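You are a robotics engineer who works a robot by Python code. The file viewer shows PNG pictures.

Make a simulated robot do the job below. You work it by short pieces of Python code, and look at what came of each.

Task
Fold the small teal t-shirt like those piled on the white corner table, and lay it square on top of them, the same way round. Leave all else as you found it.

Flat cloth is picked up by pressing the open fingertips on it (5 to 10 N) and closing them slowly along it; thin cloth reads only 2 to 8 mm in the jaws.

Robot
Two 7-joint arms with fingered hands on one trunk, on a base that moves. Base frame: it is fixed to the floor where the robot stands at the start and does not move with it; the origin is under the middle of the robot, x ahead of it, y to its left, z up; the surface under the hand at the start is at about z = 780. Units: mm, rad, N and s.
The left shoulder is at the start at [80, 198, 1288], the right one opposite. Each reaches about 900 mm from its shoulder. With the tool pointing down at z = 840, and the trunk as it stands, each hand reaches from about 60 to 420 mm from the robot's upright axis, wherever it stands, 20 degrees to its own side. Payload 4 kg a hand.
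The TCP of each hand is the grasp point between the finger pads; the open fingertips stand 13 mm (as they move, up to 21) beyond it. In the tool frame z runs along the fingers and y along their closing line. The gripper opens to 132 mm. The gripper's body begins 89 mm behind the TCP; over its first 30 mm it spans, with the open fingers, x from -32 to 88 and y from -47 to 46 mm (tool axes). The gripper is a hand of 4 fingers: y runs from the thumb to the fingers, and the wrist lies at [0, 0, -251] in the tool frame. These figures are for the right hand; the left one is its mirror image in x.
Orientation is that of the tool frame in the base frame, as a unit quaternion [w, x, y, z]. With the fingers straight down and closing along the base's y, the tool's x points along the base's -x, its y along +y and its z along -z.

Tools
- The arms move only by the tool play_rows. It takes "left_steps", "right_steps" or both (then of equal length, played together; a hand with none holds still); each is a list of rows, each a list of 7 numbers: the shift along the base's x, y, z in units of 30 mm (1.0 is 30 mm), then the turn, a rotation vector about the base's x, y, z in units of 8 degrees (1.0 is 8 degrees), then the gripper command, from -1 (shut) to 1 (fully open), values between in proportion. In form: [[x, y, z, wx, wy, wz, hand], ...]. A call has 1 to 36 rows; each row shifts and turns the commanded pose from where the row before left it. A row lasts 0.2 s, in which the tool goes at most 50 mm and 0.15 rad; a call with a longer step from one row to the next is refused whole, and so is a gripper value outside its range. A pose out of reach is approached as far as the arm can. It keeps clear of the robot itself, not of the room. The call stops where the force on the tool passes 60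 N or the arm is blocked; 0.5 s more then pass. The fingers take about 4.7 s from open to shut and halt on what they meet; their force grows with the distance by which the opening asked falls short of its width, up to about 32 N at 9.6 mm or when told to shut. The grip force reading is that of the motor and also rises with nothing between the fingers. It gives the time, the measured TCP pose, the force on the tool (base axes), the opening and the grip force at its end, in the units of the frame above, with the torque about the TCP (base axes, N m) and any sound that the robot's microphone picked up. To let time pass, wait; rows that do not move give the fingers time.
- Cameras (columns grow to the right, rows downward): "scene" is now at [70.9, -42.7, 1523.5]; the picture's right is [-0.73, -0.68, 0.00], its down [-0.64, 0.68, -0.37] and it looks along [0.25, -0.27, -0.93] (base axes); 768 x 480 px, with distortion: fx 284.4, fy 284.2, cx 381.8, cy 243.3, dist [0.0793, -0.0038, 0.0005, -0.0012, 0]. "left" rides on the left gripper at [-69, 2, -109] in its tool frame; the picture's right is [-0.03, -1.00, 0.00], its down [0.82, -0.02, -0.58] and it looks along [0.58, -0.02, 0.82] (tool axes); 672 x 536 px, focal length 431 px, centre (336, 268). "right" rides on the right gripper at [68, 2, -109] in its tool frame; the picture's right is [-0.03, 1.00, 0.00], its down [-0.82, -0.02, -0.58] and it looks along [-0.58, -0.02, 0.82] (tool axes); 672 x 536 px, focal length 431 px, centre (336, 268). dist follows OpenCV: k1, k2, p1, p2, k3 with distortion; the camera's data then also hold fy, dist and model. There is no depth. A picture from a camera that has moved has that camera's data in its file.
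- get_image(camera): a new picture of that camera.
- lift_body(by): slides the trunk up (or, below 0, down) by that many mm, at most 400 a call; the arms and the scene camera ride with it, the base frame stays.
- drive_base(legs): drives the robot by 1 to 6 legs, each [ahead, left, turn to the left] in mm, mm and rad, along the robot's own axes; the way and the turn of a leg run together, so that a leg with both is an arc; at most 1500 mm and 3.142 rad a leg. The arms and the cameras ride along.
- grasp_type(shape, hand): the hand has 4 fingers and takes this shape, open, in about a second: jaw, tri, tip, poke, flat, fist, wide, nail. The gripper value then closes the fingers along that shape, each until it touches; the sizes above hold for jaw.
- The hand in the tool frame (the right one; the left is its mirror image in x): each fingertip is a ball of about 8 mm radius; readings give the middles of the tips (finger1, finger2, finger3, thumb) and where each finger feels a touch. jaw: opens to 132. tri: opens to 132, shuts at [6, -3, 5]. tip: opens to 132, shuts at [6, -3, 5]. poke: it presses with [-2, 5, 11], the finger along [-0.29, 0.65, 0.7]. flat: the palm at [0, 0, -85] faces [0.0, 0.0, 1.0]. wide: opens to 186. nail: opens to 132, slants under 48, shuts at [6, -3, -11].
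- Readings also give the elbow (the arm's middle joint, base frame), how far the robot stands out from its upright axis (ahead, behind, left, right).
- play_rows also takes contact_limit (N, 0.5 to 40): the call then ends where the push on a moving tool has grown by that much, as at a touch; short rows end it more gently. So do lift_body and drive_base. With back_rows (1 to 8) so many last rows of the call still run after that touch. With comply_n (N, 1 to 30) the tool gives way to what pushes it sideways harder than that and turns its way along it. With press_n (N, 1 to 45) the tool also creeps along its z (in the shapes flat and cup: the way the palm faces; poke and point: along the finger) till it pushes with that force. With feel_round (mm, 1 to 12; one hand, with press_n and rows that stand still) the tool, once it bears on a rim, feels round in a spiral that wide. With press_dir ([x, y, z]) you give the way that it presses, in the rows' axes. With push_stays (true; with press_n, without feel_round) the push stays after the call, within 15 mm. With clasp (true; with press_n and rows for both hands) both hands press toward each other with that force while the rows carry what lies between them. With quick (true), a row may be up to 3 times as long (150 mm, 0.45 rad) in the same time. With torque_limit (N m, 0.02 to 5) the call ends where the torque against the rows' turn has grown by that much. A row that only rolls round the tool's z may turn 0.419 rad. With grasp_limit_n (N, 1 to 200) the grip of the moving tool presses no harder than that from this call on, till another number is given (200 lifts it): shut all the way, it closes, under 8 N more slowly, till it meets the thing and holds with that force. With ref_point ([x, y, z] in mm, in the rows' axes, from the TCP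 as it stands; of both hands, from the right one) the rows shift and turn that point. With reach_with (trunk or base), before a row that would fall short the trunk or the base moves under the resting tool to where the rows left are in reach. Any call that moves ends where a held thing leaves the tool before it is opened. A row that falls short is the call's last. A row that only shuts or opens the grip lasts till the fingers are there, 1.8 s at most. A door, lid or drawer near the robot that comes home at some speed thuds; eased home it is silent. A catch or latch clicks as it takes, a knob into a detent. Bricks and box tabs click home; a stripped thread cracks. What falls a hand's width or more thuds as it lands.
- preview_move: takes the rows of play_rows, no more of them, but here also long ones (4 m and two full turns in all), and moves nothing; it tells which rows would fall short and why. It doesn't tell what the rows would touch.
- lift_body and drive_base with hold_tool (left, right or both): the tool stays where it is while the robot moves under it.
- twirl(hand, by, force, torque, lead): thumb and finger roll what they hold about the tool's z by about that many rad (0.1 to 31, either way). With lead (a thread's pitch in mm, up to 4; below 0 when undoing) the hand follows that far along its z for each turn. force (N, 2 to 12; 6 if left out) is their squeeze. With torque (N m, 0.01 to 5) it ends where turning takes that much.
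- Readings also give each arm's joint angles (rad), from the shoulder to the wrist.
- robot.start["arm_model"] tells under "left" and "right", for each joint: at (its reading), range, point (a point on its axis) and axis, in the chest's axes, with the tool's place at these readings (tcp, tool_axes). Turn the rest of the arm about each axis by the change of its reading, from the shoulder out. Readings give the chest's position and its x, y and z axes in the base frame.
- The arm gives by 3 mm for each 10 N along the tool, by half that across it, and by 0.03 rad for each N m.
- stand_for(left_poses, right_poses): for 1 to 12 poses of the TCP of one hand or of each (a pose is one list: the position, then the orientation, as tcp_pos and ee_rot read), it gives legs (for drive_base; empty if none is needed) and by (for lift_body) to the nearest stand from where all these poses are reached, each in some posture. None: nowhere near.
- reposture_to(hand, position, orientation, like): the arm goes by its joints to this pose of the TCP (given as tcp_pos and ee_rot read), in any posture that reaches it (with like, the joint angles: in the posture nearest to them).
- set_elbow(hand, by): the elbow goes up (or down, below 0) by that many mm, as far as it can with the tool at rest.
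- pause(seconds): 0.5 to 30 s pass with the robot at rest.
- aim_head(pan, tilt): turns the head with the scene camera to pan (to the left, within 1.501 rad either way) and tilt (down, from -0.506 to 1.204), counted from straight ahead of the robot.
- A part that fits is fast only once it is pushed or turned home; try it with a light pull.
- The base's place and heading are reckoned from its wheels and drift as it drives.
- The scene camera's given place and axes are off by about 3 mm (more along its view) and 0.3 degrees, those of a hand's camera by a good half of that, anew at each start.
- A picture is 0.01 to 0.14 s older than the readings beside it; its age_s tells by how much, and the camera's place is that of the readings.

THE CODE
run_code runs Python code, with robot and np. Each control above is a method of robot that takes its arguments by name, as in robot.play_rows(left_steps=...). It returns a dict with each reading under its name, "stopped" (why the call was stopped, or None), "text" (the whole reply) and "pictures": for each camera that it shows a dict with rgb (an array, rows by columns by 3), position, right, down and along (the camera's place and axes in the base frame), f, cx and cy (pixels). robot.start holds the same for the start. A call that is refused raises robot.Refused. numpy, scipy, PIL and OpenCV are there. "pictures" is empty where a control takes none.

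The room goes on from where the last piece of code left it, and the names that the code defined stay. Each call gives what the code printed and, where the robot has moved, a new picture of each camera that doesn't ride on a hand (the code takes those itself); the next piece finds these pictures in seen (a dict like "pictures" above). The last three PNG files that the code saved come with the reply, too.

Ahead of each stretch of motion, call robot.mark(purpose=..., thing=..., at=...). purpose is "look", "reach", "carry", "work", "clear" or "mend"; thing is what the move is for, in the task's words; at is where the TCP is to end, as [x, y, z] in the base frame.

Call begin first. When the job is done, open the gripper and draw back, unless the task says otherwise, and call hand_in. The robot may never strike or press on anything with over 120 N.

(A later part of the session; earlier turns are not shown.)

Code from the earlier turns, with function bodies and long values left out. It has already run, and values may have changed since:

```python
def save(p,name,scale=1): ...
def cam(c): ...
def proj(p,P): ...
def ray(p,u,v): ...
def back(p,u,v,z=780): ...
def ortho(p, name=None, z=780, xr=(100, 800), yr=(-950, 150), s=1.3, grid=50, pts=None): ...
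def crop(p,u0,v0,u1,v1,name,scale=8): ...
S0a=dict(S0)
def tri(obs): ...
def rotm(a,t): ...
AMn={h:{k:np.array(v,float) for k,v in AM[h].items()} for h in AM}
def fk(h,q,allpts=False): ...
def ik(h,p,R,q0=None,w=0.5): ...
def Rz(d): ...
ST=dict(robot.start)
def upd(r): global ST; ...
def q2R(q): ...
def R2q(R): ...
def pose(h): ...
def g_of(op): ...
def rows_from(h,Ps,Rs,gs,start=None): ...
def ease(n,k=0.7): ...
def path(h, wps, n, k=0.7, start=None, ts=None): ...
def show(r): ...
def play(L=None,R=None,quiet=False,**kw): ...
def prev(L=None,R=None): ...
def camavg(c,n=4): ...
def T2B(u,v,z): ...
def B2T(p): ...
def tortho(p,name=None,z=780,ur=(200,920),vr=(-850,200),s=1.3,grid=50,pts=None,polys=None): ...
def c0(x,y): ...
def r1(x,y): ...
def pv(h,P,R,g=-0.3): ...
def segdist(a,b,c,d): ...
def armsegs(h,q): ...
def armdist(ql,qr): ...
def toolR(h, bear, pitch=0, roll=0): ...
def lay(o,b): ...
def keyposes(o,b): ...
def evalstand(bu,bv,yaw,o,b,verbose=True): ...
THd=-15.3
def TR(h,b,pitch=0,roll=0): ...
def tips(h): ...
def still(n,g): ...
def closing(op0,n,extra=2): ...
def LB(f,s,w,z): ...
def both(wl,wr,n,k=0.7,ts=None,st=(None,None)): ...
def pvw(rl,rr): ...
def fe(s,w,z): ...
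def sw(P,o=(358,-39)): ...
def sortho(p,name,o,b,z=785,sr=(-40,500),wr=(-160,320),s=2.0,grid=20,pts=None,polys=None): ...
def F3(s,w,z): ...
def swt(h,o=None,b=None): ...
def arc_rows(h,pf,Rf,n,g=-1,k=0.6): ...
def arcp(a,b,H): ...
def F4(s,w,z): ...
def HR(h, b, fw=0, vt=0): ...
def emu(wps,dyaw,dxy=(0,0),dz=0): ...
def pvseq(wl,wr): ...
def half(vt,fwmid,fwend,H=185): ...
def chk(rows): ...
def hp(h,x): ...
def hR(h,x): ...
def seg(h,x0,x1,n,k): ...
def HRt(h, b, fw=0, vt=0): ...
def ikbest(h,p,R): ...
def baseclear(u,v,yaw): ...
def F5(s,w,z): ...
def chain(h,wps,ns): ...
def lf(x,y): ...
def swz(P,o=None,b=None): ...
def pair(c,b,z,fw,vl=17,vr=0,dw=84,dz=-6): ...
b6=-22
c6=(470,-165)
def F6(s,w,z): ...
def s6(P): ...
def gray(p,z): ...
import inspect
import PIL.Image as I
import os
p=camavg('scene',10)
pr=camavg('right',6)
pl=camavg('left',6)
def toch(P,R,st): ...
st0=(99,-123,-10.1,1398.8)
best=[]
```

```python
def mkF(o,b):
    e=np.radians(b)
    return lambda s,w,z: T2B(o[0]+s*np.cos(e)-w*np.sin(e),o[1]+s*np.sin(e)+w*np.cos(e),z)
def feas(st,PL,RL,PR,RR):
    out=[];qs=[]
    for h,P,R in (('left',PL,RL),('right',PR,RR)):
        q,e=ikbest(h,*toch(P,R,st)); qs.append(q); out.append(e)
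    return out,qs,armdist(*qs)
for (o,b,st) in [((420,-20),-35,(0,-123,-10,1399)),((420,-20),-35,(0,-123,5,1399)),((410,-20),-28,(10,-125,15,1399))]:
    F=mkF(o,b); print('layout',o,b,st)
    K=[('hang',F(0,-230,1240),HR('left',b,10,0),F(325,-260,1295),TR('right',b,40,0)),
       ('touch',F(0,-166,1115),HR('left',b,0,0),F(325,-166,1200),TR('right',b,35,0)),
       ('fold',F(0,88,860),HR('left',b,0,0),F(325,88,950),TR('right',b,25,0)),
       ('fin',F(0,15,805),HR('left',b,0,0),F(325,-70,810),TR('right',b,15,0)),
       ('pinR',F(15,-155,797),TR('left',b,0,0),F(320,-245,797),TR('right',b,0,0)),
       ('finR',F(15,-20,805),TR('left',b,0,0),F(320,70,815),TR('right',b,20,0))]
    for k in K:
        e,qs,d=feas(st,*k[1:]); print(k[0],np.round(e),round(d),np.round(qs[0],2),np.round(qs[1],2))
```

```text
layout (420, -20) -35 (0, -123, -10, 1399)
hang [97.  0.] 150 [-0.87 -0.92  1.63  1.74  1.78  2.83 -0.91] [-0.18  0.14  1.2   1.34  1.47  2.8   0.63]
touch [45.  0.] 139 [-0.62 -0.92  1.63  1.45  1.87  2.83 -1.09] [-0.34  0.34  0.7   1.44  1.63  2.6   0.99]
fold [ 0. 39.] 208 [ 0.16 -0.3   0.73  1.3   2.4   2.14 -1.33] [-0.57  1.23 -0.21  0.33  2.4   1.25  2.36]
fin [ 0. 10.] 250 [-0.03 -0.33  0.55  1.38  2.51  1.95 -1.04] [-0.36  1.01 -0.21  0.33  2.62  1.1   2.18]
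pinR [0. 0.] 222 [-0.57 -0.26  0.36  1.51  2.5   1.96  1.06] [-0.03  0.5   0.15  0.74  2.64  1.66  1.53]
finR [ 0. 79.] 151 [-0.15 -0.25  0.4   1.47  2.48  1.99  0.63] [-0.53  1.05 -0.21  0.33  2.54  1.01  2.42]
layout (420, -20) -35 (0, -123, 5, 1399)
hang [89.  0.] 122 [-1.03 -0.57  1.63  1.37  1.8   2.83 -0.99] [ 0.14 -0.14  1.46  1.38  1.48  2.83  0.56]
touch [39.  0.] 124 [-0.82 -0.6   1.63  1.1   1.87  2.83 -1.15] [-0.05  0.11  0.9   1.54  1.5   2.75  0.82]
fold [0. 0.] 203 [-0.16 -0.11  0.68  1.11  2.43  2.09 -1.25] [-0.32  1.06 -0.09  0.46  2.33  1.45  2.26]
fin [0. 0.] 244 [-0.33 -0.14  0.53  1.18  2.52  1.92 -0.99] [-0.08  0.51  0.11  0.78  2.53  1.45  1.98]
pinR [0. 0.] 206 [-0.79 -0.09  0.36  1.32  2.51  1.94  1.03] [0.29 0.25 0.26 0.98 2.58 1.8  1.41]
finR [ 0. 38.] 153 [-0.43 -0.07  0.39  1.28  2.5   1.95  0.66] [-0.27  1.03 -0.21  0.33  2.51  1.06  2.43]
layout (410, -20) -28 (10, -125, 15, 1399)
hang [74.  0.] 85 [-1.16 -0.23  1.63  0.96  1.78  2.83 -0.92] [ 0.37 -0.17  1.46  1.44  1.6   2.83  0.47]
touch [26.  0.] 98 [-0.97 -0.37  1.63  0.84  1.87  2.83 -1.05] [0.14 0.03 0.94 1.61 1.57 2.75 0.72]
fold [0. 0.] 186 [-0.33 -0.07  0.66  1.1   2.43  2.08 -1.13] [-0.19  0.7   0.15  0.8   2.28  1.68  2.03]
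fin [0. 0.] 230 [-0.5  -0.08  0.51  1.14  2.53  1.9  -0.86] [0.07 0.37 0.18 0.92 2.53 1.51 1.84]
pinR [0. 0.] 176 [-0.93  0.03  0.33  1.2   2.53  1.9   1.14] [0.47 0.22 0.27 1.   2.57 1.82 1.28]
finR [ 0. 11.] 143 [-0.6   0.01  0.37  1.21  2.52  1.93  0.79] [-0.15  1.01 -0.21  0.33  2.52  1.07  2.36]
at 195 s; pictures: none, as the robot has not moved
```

```python
def shoulder(h,st): return T2B(st[0],st[1],st[3])+Rz(st[2]+THd)@AMn[h]['point'][0]
def lean(h,R0,P,st,lam):
    d=np.array(P)-shoulder(h,st); d[2]=0; d/=np.linalg.norm(d)
    return rotm(np.cross(d,[0,0,1]),np.radians(lam))@R0
def minlean(h,R0,P,st,lams=(0,10,20,30,40,50,60,70)):
    for lam in lams:
        q,e=ikbest(h,*toch(P,lean(h,R0,P,st,lam),st))
        if e<1.5: return lam,q
    return None,q
def ev(K,st):
    for k in K:
        l,ql=minlean('left',k[2],k[1],st); r,qr=minlean('right',k[4],k[3],st)
        c=T2B(st[0],st[1],0)
        print('  %-6s lean %s %s dist %d rad %d %d'%(k[0],l,r,armdist(ql,qr),np.linalg.norm((k[1]-c)[:2]),np.linalg.norm((k[3]-c)[:2])),np.round(ql[[0,6]],2),np.round(qr[[0,6]],2))
def keysS(F,b):
    return [('hang',F(0,-250,1250),TR('left',b),F(325,-260,1295),TR('right',b)),
       ('touch',F(0,-166,1115),TR('left',b),F(325,-166,1200),TR('right',b)),
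       ('fold',F(0,88,860),TR('left',b),F(325,88,950),TR('right',b)),
       ('fin',F(0,15,805),TR('left',b),F(325,-70,810),TR('right',b)),
       ('pinR',F(15,-155,797),TR('left',b),F(320,-245,797),TR('right',b)),
       ('finR',F(15,-20,805),TR('left',b),F(320,70,815),TR('right',b))]
def keysH(F,b):
    return [('hem',F(12,57,797),HR('left',b,0,3),F(12,-57,797),HR('right',b,0,3)),
            ('apex',F(215,57,1000),HR('left',b,0,3),F(215,-57,1000),HR('right',b,0,3)),
            ('collar',F(410,57,800),HR('left',b,0,3),F(410,-57,800),HR('right',b,0,3))]
for (o,b,st,st2) in [((440,-30),-45,(30,-125,0,1399),(130,-115,-25,1350)),((470,0),-60,(30,-125,-10,1399),(150,-110,-45,1350)),((450,-20),-52,(40,-125,-5,1399),(140,-112,-35,1350))]:
    F=mkF(o,b); print('layout',o,b,st); ev(keysS(F,b),st); print(st2,baseclear(*st2[:3])); ev(keysH(F,b),st2)
```

```text
layout (440, -30) -45 (30, -125, 0, 1399)
  hang   lean 40 50 dist 217 rad 247 556 [-1.07  0.58] [0.31 0.77]
  touch  lean 20 20 dist 224 rad 293 580 [-0.8   0.32] [0.13 0.96]
  fold   lean 0 10 dist 282 rad 497 705 [-0.1   0.13] [-0.2   2.03]
  fin    lean 0 0 dist 295 rad 433 618 [-0.27  0.4 ] [-0.02  1.86]
  pinR   lean 0 0 dist 227 rad 312 554 [-0.77  0.91] [0.27 1.47]
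  finR   lean 0 20 dist 203 rad 412 690 [-0.37  0.51] [-0.19  2.24]
(130, -115, -25, 1350) [ 21.  61. 167. 131.]
  hem    lean 0 0 dist 107 rad 377 280 [ 0.34 -1.41] [-1.14  0.79]
  apex   lean 0 0 dist 124 rad 503 435 [ 0.  -1.4] [-0.66 -0.15]
  collar lean 10 0 dist 121 rad 661 610 [-0.11 -0.71] [-0.36  0.24]
layout (470, 0) -60 (30, -125, -10, 1399)
  hang   lean None 50 dist 306 rad 223 473 [0.09 0.16] [0.06 1.12]
  touch  lean 20 30 dist 289 rad 299 517 [-0.47 -0.07] [-0.1   1.27]
  fold   lean 0 10 dist 314 rad 543 687 [ 0.14 -0.19] [-0.32  2.26]
  fin    lean 0 0 dist 326 rad 471 574 [0.03 0.02] [-0.21  2.11]
  pinR   lean 0 0 dist 289 rad 315 475 [-0.46  0.53] [0.02 1.79]
  finR   lean 0 None dist 250 rad 442 670 [-0.07  0.12] [-0.32  2.97]
(150, -110, -45, 1350) [ 18.  46. 185.  58.]
  hem    lean 0 0 dist 37 rad 396 285 [ 1.04 -2.01] [-1.42  1.03]
  apex   lean 10 0 dist 112 rad 479 392 [ 0.38 -1.66] [-0.97  0.07]
  collar lean 0 0 dist 124 rad 613 548 [ 0.14 -1.03] [-0.63  0.4 ]
layout (450, -20) -52 (40, -125, -5, 1399)
  hang   lean 40 50 dist 252 rad 218 510 [-1.03  0.51] [0.22 0.9 ]
  touch  lean 20 30 dist 251 rad 279 542 [-0.71  0.19] [0.03 1.09]
  fold   lean 0 10 dist 296 rad 505 686 [ 0.   -0.02] [-0.26  2.1 ]
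  fin    lean 0 0 dist 311 rad 437 587 [-0.14  0.24] [-0.1   1.95]
  pinR   lean 0 0 dist 255 rad 297 510 [-0.68  0.79] [0.18 1.58]
  finR   lean 0 20 dist 226 rad 411 670 [-0.26  0.35] [-0.25  2.33]
(140, -112, -35, 1350) [ 18.  59. 181.  94.]
  hem    lean 0 0 dist 81 rad 380 276 [ 0.65 -1.66] [-1.28  0.89]
  apex   lean 0 0 dist 124 rad 489 413 [ 0.17 -1.64] [-0.8  -0.06]
  collar lean 0 0 dist 124 rad 638 581 [ 0.   -0.86] [-0.49  0.31]
at 195 s; pictures: none, as the robot has not moved
```

```python
import glob
fs=sorted(glob.glob('*.png'),key=os.path.getmtime); print(fs)
for k,v in list(globals().items()):
    if isinstance(v,dict) and 'rgb' in v and 'along' in v and np.array(v['rgb']).shape[1]==768:
        print(k,np.round(v['position']),np.round(v['along'],2))
print(baseclear(0,-125,0),baseclear(20,-125,0))
```

```text
['s0.png', 'r1.png', 'c1.png', 'c2.png', 'o1.png', 'o2.png', 'r0.png', 'c0.png', 'l0.png', 'l.png', 'r.png', 'o0.png', 'sc.png', 'to.png', 'hands.png', 'so.png', 'rc.png', 'lc.png']
S0 [  71.  -43. 1524.] [ 0.25 -0.27 -0.93]
p [ 146. -192. 1640.] [ 0.38 -0.24 -0.89]
S0a [  71.  -43. 1524.] [ 0.25 -0.27 -0.93]
S1 [  72.  -44. 1526.] [ 0.25 -0.27 -0.93]
S2 [  96.   -7. 1536.] [ 0.45 -0.06 -0.89]
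S3 [ 176. -166. 1536.] [ 0.45 -0.05 -0.89]
S [ 146. -192. 1640.] [ 0.38 -0.24 -0.89]
S5 [ 174. -166. 1672.] [ 0.45 -0.05 -0.89]
S7 [ 145. -191. 1554.] [ 0.38 -0.24 -0.89]
S8 [ 149. -194. 1555.] [ 0.38 -0.24 -0.89]
[ 54. 125.  88. 330.] [ 48. 109.  90. 310.]
at 195 s; pictures: none, as the robot has not moved
```

```python
save(S0a,'s0.png',2)
tortho(S0a,'o0.png',z=0,ur=(-700,500),vr=(-900,400),s=0.8,grid=100)
```

```text
at 195 s; pictures: s0.png, o0.png
```

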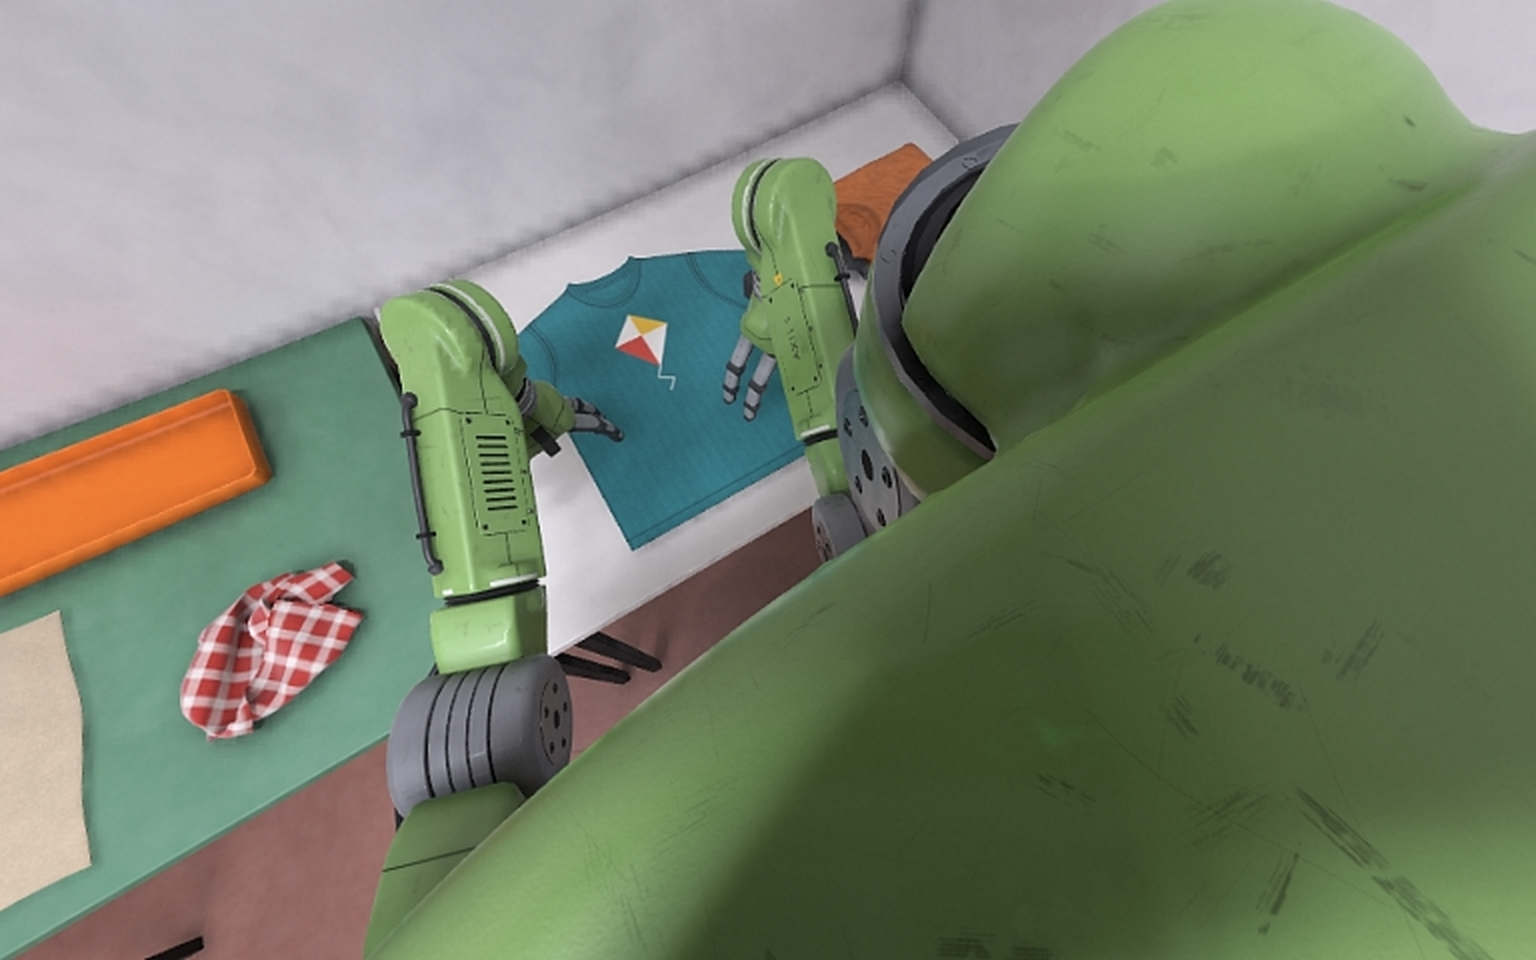

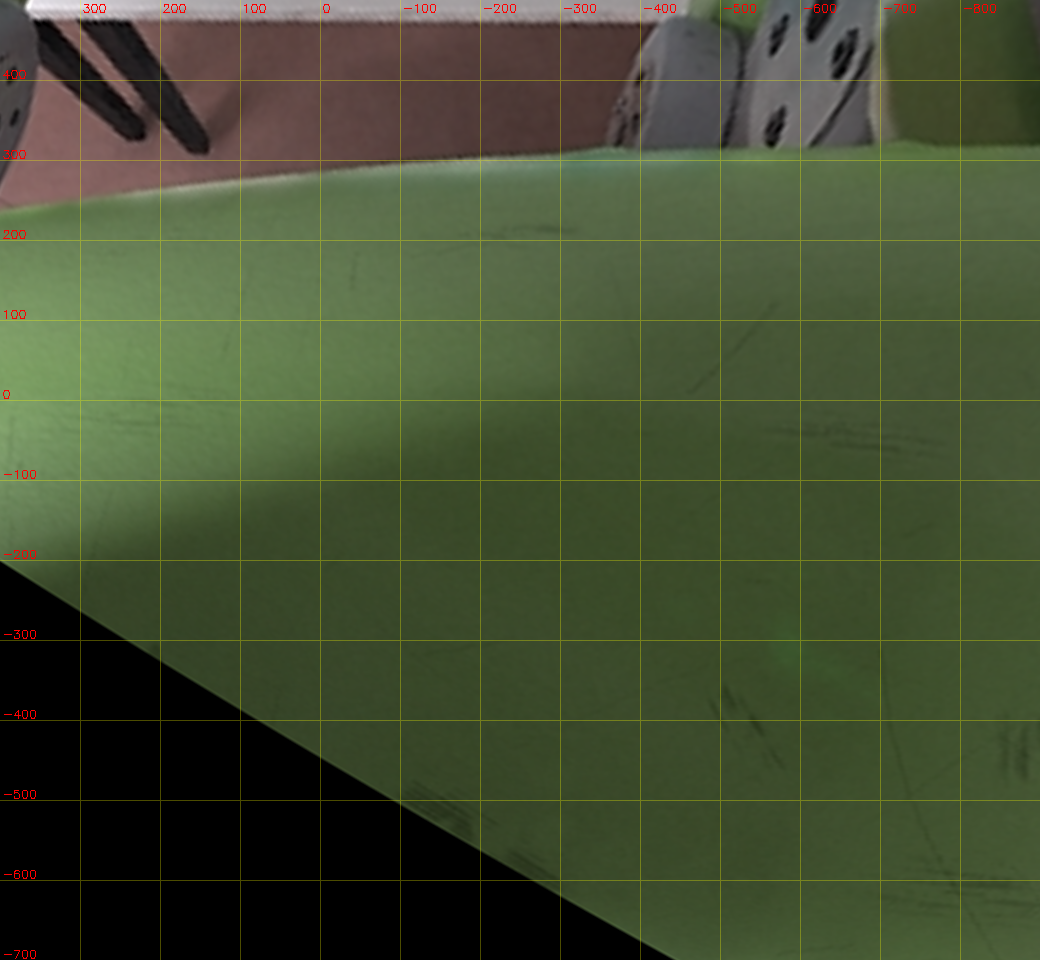

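```python
c=[]
for k,v in list(globals().items()):
    if isinstance(v,dict) and 'rgb' in v and 'along' in v and np.array(v['rgb']).shape[1]==672:
        vis=[]
        for uv in [(-250,-300),(-250,-150),(-150,-350),(-350,-350)]:
            P=T2B(*uv,0); d=P-v['position']; z=d@v['along']
            x=v['cx']+v['f']*(d@v['right'])/z; y=v['cy']+v['f']*(d@v['down'])/z
            vis.append(int(z>0 and 0<x<672 and 0<y<536))
        print(k,np.round(B2T(v['position'])),np.round(v['along'],2),vis)
        if sum(vis)>=2: c.append(k)
print(c)
for i,k in enumerate(c[:3]): tortho(globals()[k],'f%d.png'%i,z=0,ur=(-700,500),vr=(-900,400),s=0.7,grid=100)
```

```text
L0 [523.  66. 988.] [-0.58 -0.01 -0.82] [1, 1, 1, 1]
R0 [ 369. -274.  989.] [ 0.58 -0.01 -0.82] [0, 0, 0, 0]
R1 [ 507. -492. 1084.] [ 0.23 -0.4  -0.89] [0, 0, 0, 0]
L2 [ 236.  198. 1010.] [-0.03 -0.58 -0.82] [1, 1, 1, 1]
R2 [ 520.   90. 1010.] [ 0.55 -0.17 -0.82] [0, 0, 0, 0]
L3 [ 355.   67. 1010.] [-0.04 -0.57 -0.82] [1, 1, 1, 0]
R3 [ 639.  -42. 1010.] [ 0.55 -0.17 -0.82] [0, 0, 0, 0]
L4 [ 418.   60. 1014.] [-0.12 -0.57 -0.81] [1, 0, 1, 1]
R4 [ 500. -420. 1040.] [ 0.43  0.47 -0.77] [0, 0, 0, 0]
pl [ 418.   60. 1014.] [-0.12 -0.57 -0.81] [1, 0, 1, 1]
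pr [ 500. -420. 1040.] [ 0.43  0.47 -0.77] [0, 0, 0, 0]
L5 [ 256. -186.  914.] [ 0.45 -0.36 -0.82] [0, 0, 0, 0]
R5 [ 591. -337.  916.] [ 0.43 -0.39 -0.82] [0, 0, 0, 0]
La [ 448.   58. 1054.] [-0.37 -0.45 -0.81] [1, 1, 1, 1]
Ra [ 645.  -67. 1054.] [ 0.43 -0.39 -0.82] [0, 0, 0, 0]
L6 [447.  58. 940.] [-0.37 -0.45 -0.81] [1, 1, 1, 1]
R6 [645. -67. 939.] [ 0.43 -0.39 -0.82] [0, 0, 0, 0]
L7 [394. -10. 950.] [-0.38 -0.51 -0.77] [1, 1, 1, 1]
R7 [ 287. -273.  950.] [ 0.41  0.49 -0.77] [0, 0, 0, 0]
R9 [ 494. -277.  961.] [ 0.4   0.42 -0.81] [0, 0, 0, 0]
L9 [585. 123. 983.] [-0.17 -0.81 -0.56] [0, 0, 0, 0]
Rp [ 504. -278.  909.] [ 0.4   0.42 -0.81] [0, 0, 0, 0]
Lp [682.  -9. 905.] [-0.34 -0.46 -0.82] [1, 0, 1, 1]
['L0', 'L2', 'L3', 'L4', 'pl', 'La', 'L6', 'L7', 'Lp']
at 195 s; pictures: f0.png, f1.png, f2.png
```

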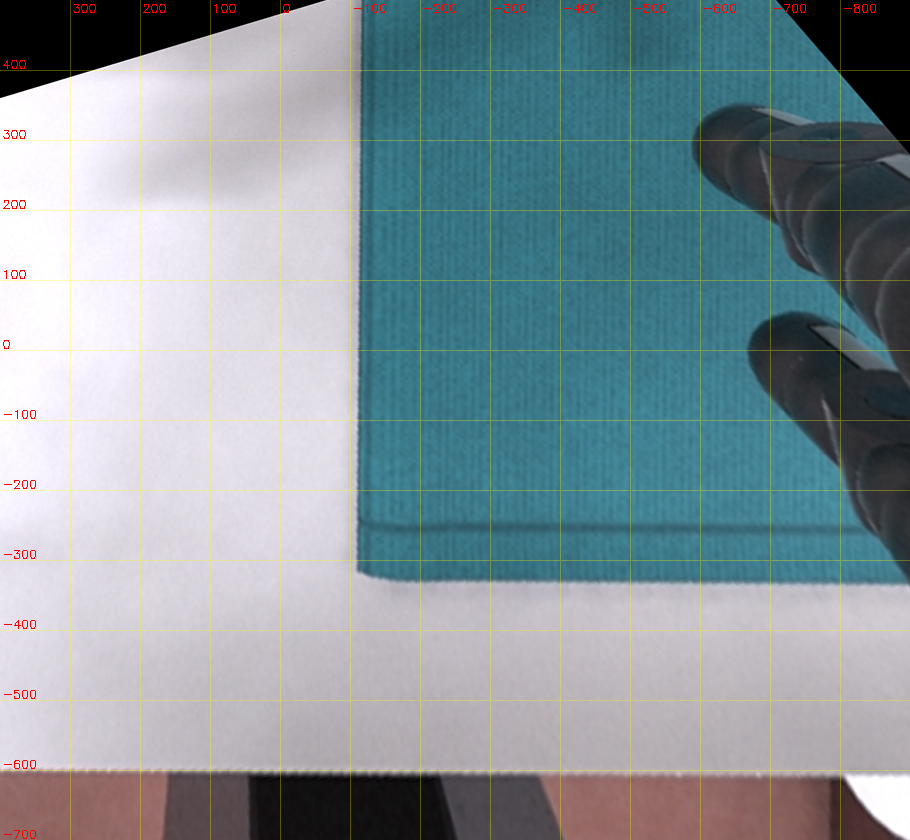

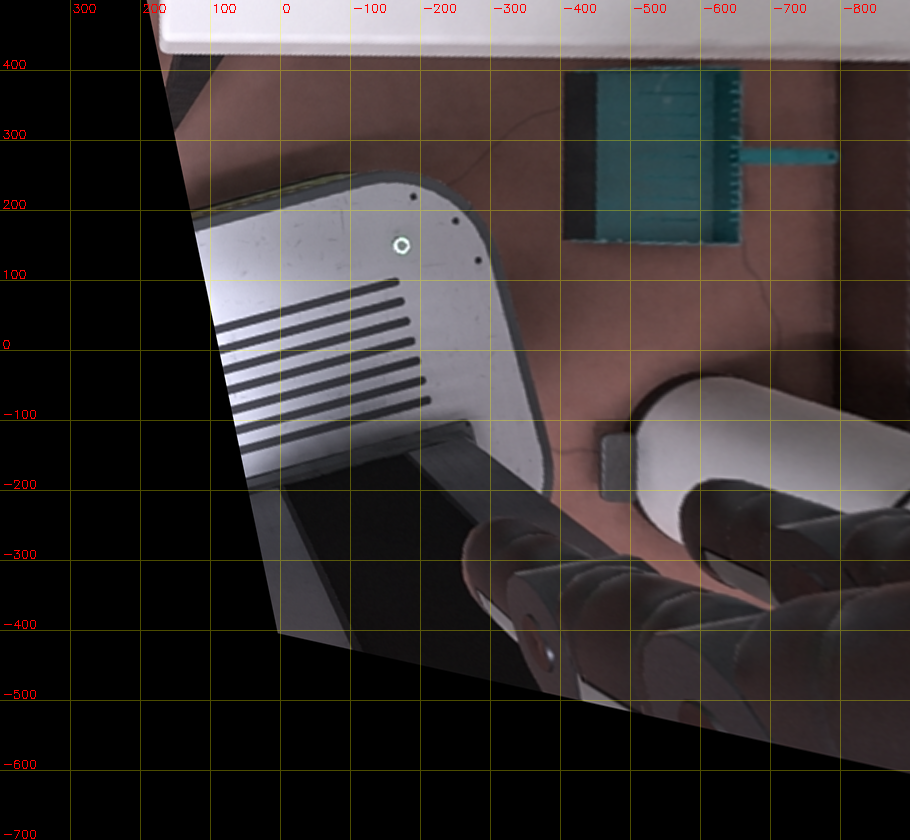

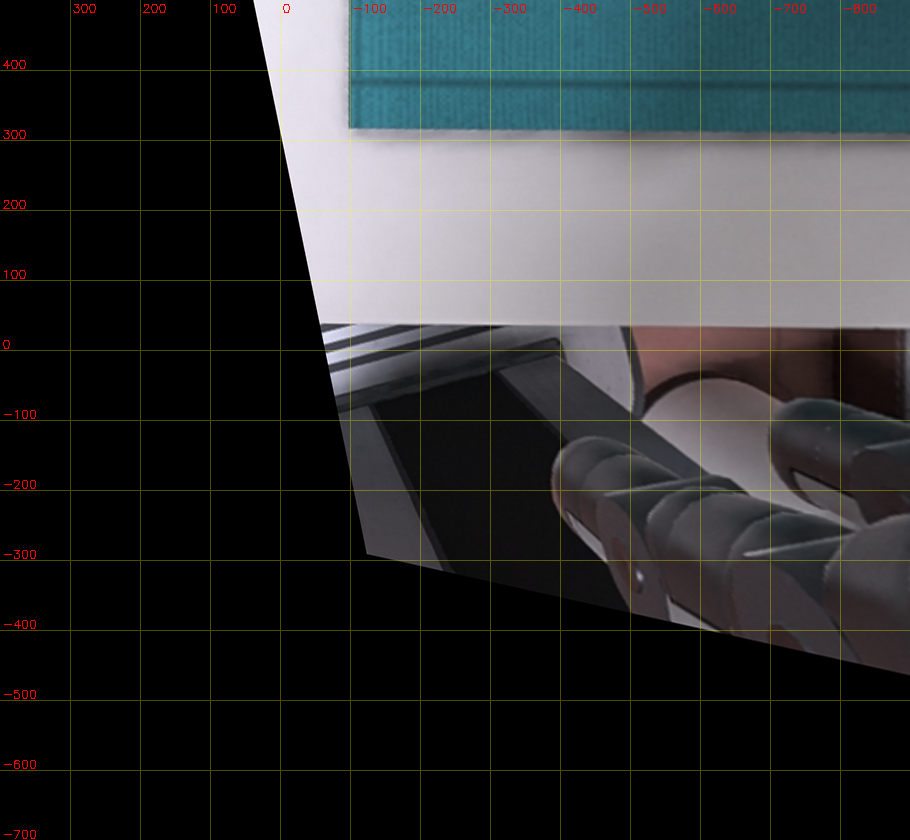

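```python
stA=(0,-115,0,1399)
print(minlean('right',TR('right',b6),F6(130,112,797),stA), minlean('left',pose('left')[1],pose('left')[0],stA))
robot.mark(purpose='mend',thing='small teal t-shirt',at=[float(x) for x in pose('left')[0]])
r=upd(robot.drive_base(legs=[[-99,0,0.175]],hold_tool='both')); show(r)
def stand():
    x,y,a=ST['robot x, y, heading']; u,v,_=B2T(np.array([x,y,0.])); return (float(u),float(v),float(np.degrees(a)-THd),float(ST['chest position'][2]))
print(stand())
```

```text
(20, array([-0.349548  ,  0.5536846 ,  0.07788677,  0.69203474,  2.83127439,
        1.1436853 ,  1.99267785])) (0, array([-0.22388386, -0.2649528 ,  0.85507804,  1.21639269,  2.21218967,
        2.51314937, -0.52398207]))
stopped: None clock 197.9
left [ 401.2 -120.7  905.1] [-0.049 -0.692  0.719  0.051] F [-1.7, -0.5, -0.8] open 0.0 gf 31.8 q [-0.227, -0.339, 0.988, 1.126, 2.267, 2.44, -0.466]
right [ 421.2 -481.9  935.3] [ 0.04  -0.444  0.895 -0.009] F [-1.1, 0.1, -0.2] open 97.9 gf 0.0 q [0.119, -0.136, 1.021, 0.913, 2.449, 2.142, -0.466]
(-0.06901088752214482, -113.4387730782443, 0.2885057675724312, 1398.8)
at 198 s; pictures: scene
```

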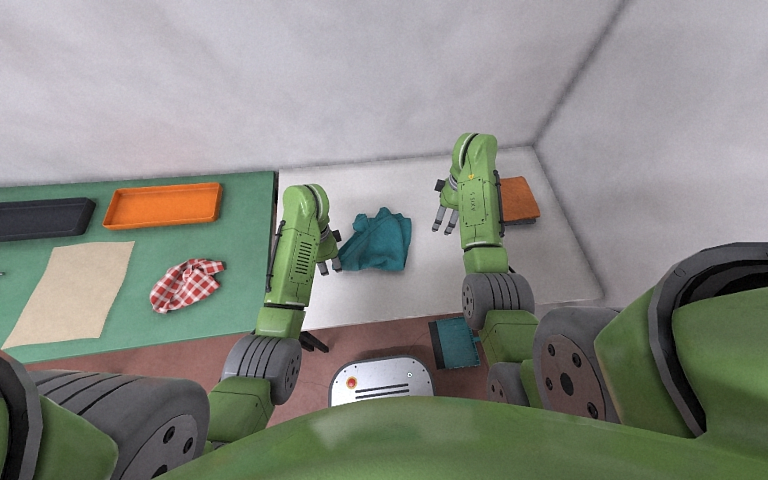

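```python
st=stand()
for pitch in (0,5,10):
    print('pitch',pitch, ikbest('right',*toch(F6(130,112,797),TR('right',b6,pitch),st)))
    rr=path('right',[(F6(125,20,935),TR('right',b6+40,pitch),g_of(70)),(F6(125,110,890),TR('right',b6,pitch),g_of(45)),(F6(130,112,795),TR('right',b6,pitch),g_of(36))],22)
    pvw(still(22,-1),rr)
```

```text
pitch 0 (array([-0.34167652,  1.0200629 , -0.21121105,  0.32901082,  2.78972822,
        1.27128166,  1.94723751]), np.float64(31.18397525600028))
right hand would fall short: row 19, 20, 21, 22 (row 19: the arm is stretched; short by 23.0 mm and 0.0 rad; the last pose is in reach with the trunk moved by -100.0 mm; with reach_with the robot looks for a place from which the rows are in reach)
pitch 5 (array([-0.36651661,  1.00995216, -0.21122434,  0.32901012,  2.74319404,
        1.20777141,  2.02424865]), np.float64(20.586105989236376))
right hand would fall short: row 20, 21, 22 (row 20: the arm is stretched; short by 17.0 mm and 0.0 rad; the last pose is in reach with the trunk moved by -50.0 mm; with reach_with the robot looks for a place from which the rows are in reach)
pitch 10 (array([-0.39316983,  0.99753916, -0.21120364,  0.32906269,  2.68569205,
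        1.14548418,  2.11202495]), np.float64(11.01641674322228))
right hand would fall short: row 21, 22 (row 21: the arm is stretched; short by 10.0 mm and 0.0 rad; the last pose is in reach with the trunk moved by -150.0 mm; with reach_with the robot looks for a place from which the rows are in reach)
at 198 s; pictures: scene
```

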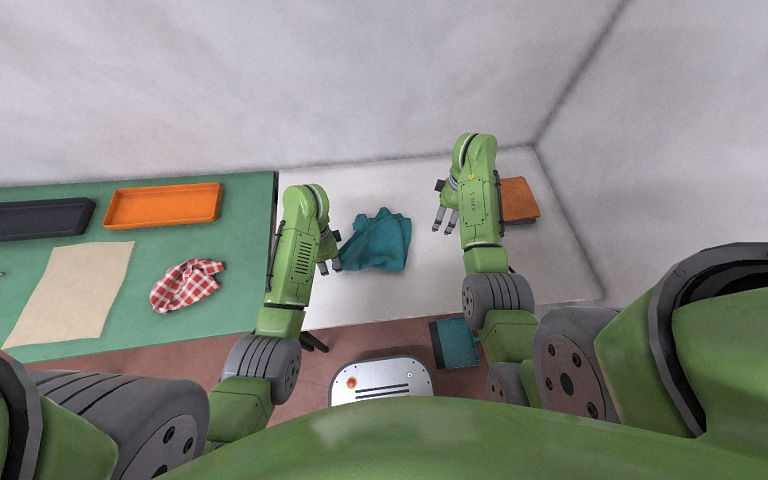

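```python
rr=path('right',[(F6(128,-10,940),TR('right',b6+45,2),g_of(80)),(F6(122,105,915),TR('right',b6,4),g_of(60))],13)
print(chk(rr))
if pvw(still(13,-1),rr):
    robot.mark(purpose='mend',thing='small teal t-shirt',at=[float(x) for x in F6(122,105,915)])
    r=play(R=rr)
    pr=camavg('right',5); save(pr,'r.png',2)
    sortho(pr,'o1.png',c6,b6,z=795,sr=(20,240),wr=(-20,220),s=4.0)
print(stand())
```

```text
(np.float64(28.0), np.float64(0.169))
every row is in reach
Traceback (most recent call last):
  File "code82", line 5, in <module>
    r=play(R=rr)
  File "code5", line 41, in play
    r=upd(robot.play_rows(**a,**kw))
          ~~~~~~~~~~~~~~~^^^^^^^^^^
Refused: row 5 steps farther than a row can; nothing moved
at 198 s; pictures: scene
```

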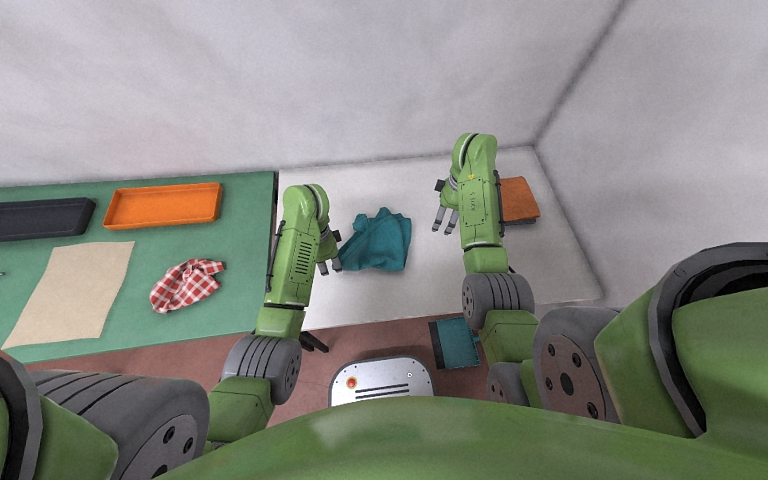

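```python
def okrows(*rs): return all(chk(r)[0]<=49.5 and chk(r)[1]<=0.149 for r in rs if r is not None)
rr=path('right',[(F6(128,-10,940),TR('right',b6+45,2),g_of(80)),(F6(122,105,915),TR('right',b6,4),g_of(60))],16)
print(chk(rr))
if okrows(rr) and pvw(still(16,-1),rr):
    robot.mark(purpose='mend',thing='small teal t-shirt',at=[float(x) for x in F6(122,105,915)])
    r=play(R=rr)
    pr=camavg('right',5); save(pr,'r.png',2)
    sortho(pr,'o1.png',c6,b6,z=795,sr=(20,240),wr=(-20,220),s=4.0)
print(stand())
```

```text
(np.float64(22.7), np.float64(0.137))
every row is in reach
stopped: None clock 201.8
left [ 401.  -120.   905.2] [-0.049 -0.692  0.719  0.051] F [-1.5, -0.1, -0.6] open 0.0 gf 32.2 q [-0.227, -0.342, 0.99, 1.129, 2.267, 2.44, -0.468]
right [ 570.8 -273.2  915.2] [ 0.033  0.321  0.946 -0.012] F [-0.9, -1.3, 1.1] open 60.2 gf 0.1 q [-0.374, 0.634, 0.298, 0.675, 2.487, 1.887, 1.728]
(-0.06901088752214482, -113.4387730782443, 0.2885057675724312, 1398.8)
at 202 s; pictures: scene, r.png, o1.png
```

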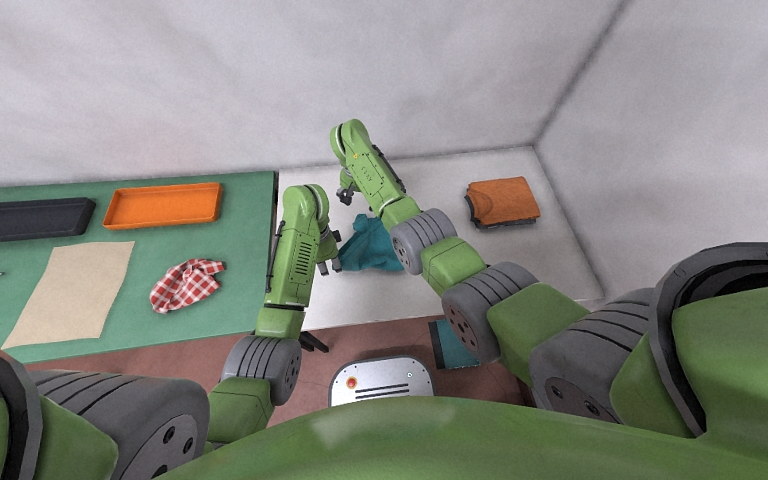

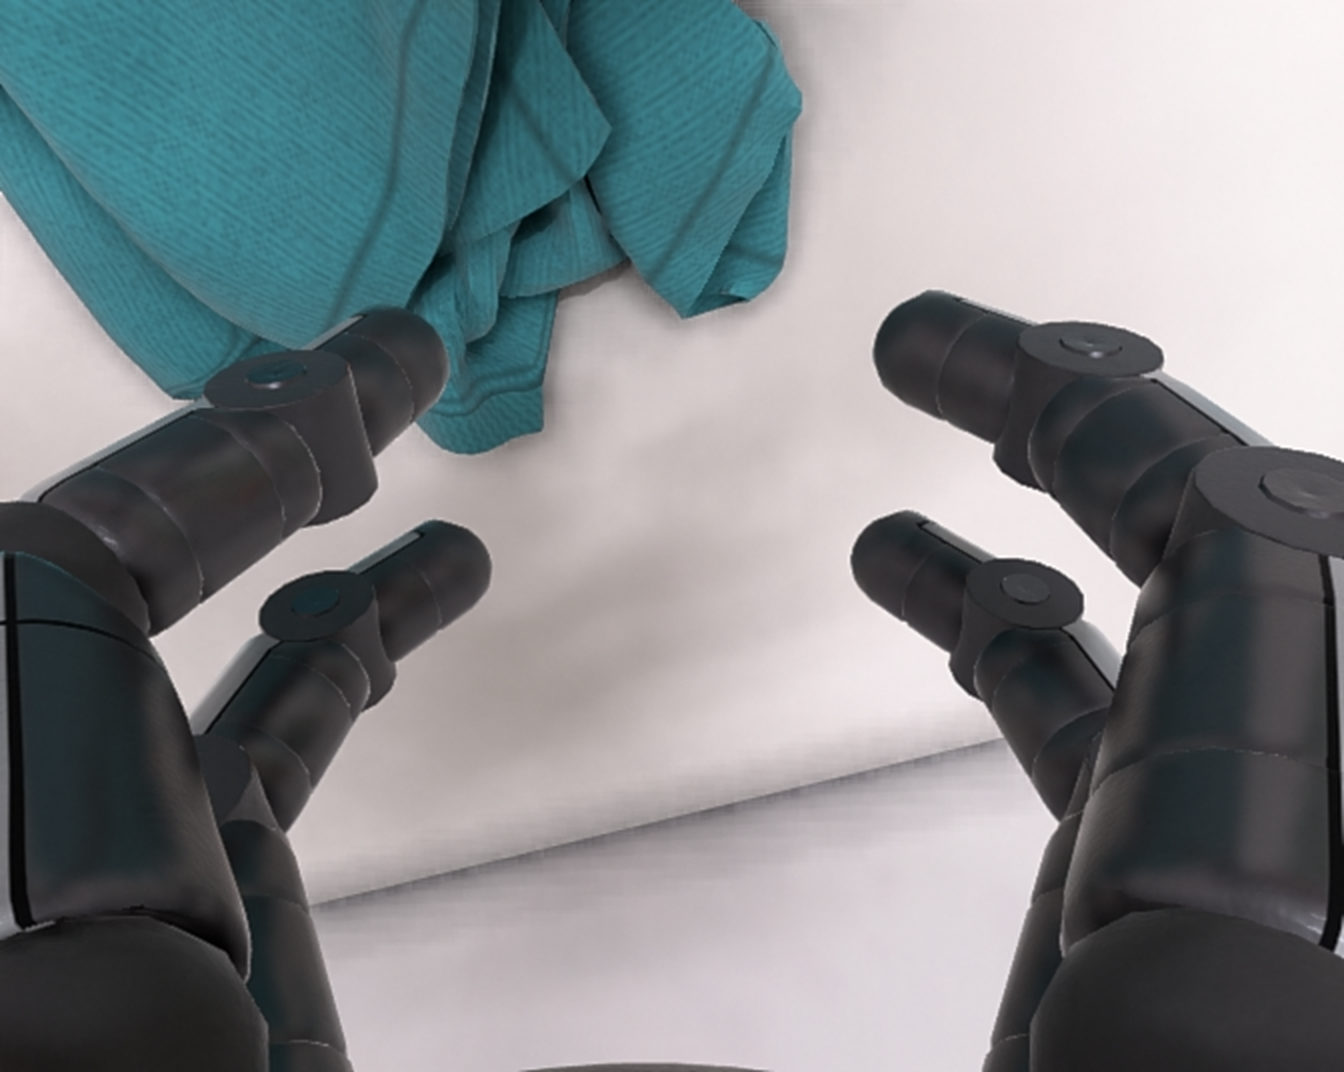

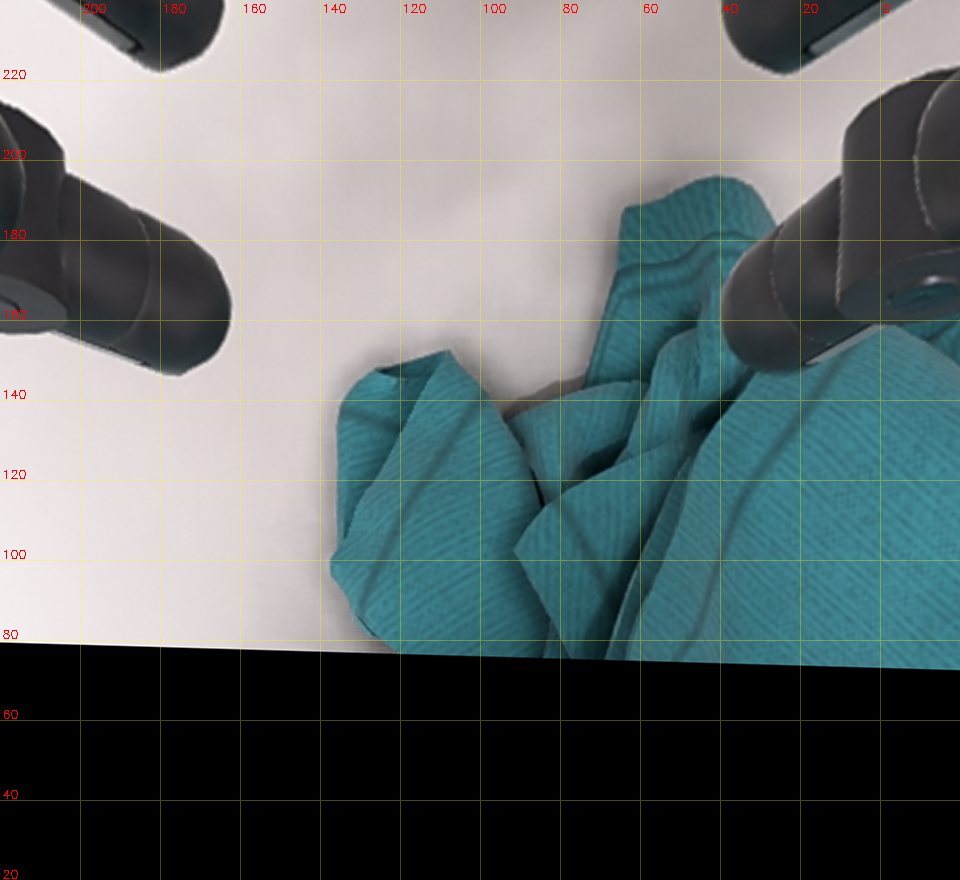

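```python
Rs0=pr
st=list(stand()); 
for dz in (60,80,100):
    s_=tuple(st[:3]+[st[3]-dz]); print(dz,ikbest('right',*toch(F6(121,122,795),TR('right',b6-25,3),s_)))
robot.mark(purpose='mend',thing='small teal t-shirt',at=[float(x) for x in F6(121,122,797)])
r=upd(robot.lift_body(by=-75,hold_tool='left')); show(r)
pr=camavg('right',5); save(pr,'r.png',2)
sortho(pr,'o1.png',c6,b6,z=800,sr=(60,200),wr=(40,200),s=6.0)
print(stand())
```

```text
60 (array([-0.38516072,  1.10218075, -0.21107868,  0.32913932,  2.68777134,
        1.41186366,  2.39606935]), np.float64(5.080677677577533))
80 (array([-0.38521331,  1.00294936, -0.10043307,  0.4276755 ,  2.63132484,
        1.56427898,  2.33224281]), np.float64(0.007058234919320578))
100 (array([-0.38515668,  0.89327418,  0.0091717 ,  0.54687961,  2.56719522,
        1.7203381 ,  2.26101611]), np.float64(0.0028966367311265536))
stopped: None clock 204.0
left [ 401.1 -120.3  905.4] [-0.049 -0.692  0.719  0.051] F [-0.5, 1.5, 1.0] open 0.0 gf 31.7 q [-0.229, -0.419, 1.243, 1.07, 2.053, 2.709, -0.675]
right [ 570.  -273.   840.9] [ 0.034  0.32   0.947 -0.012] F [-0.6, -0.5, 1.2] open 60.2 gf 0.0 q [-0.374, 0.677, 0.178, 0.747, 2.492, 1.878, 1.731]
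(-0.06901088752214482, -113.4387730782443, 0.2885057675724312, 1334.0)
at 204 s; pictures: scene, r.png, o1.png
```

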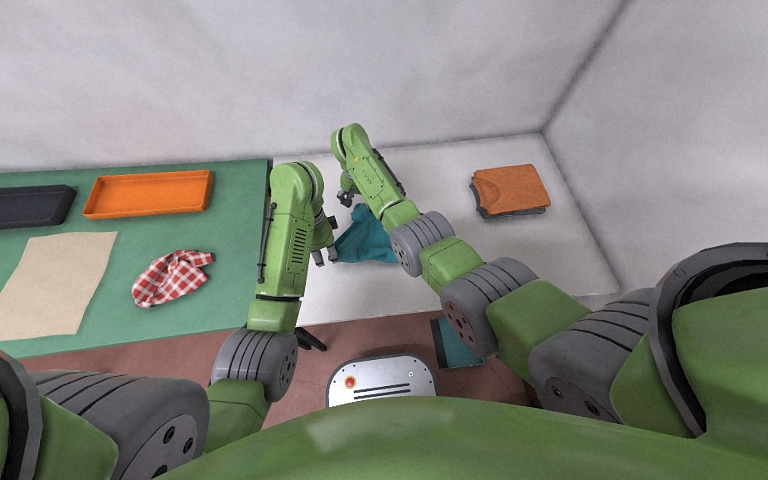

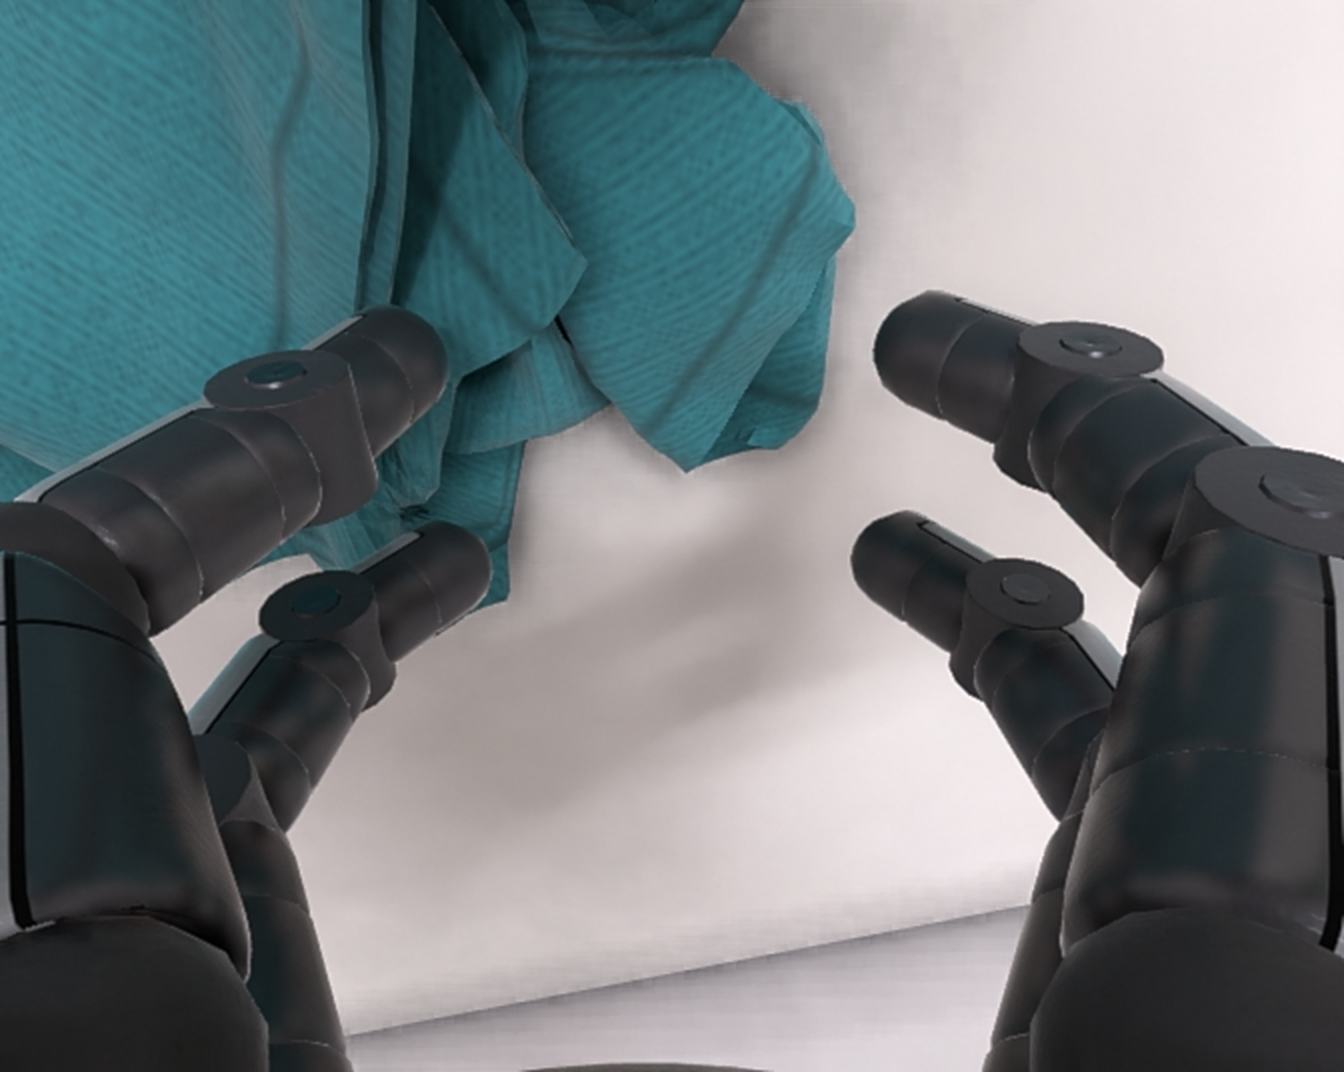

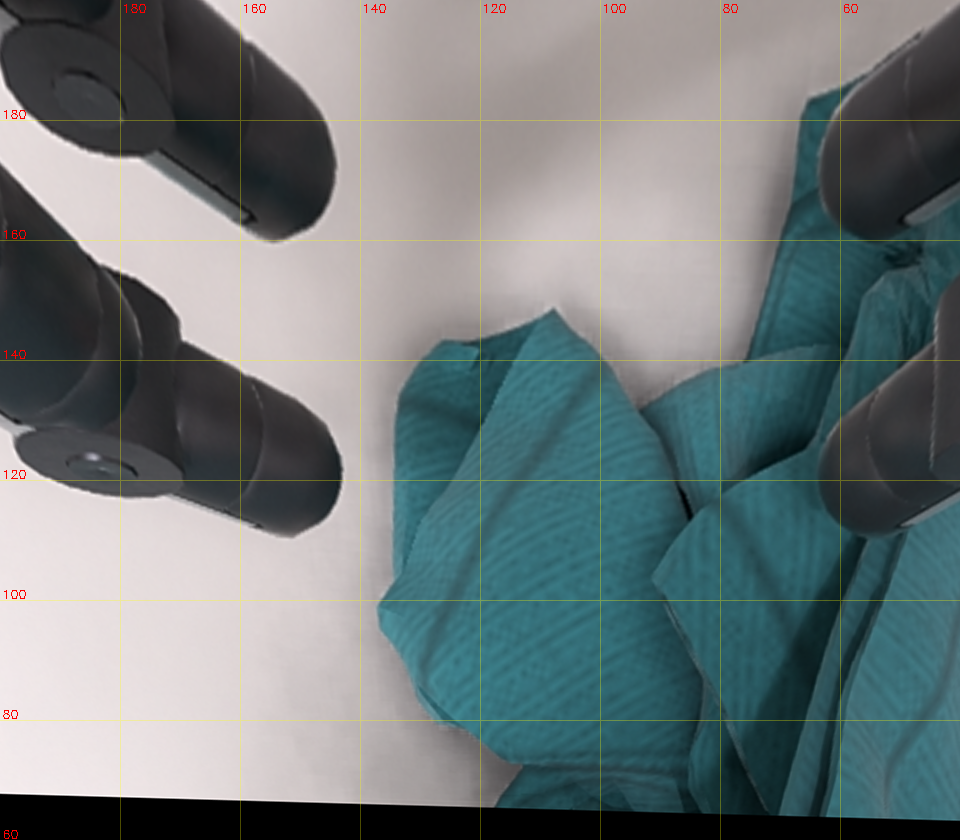

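```python
Rt=TR('right',b6-24,5,2)
rr=path('right',[(F6(119,120,822),TR('right',b6-18,5,2),g_of(34)),(F6(119,121,806),Rt,g_of(30))],7)
ok=pvw(still(10,-1),rr+[[0,0,-0.15,0,0,0,g_of(30)]]*3)
print(chk(rr),ok)
if ok and okrows(rr):
    robot.mark(purpose='mend',thing='small teal t-shirt',at=[float(x) for x in F6(119,121,797)])
    r=play(R=rr)
    pr=camavg('right',3); save(pr,'r.png',2)
    print(swt('right',c6,b6))
```

```text
every row is in reach
(np.float64(8.8), np.float64(0.083)) True
stopped: None clock 205.9
left [ 401.3 -120.2  905.4] [-0.049 -0.692  0.719  0.051] F [-0.4, 0.9, 0.7] open 0.0 gf 31.9 q [-0.229, -0.421, 1.248, 1.068, 2.049, 2.714, -0.679]
right [ 577.8 -258.7  805.6] [ 0.043  0.509  0.86  -0.009] F [-0.2, 0.9, 1.1] open 23.5 gf 3.4 q [-0.405, 0.824, 0.002, 0.618, 2.571, 1.66, 2.288]
[[108.3 140.4 801.7]
 [141.4 126.4 804.5]
 [130.7 101.7 803.6]
 [ 95.7 114.3 800.8]]
at 206 s; pictures: scene, r.png
```

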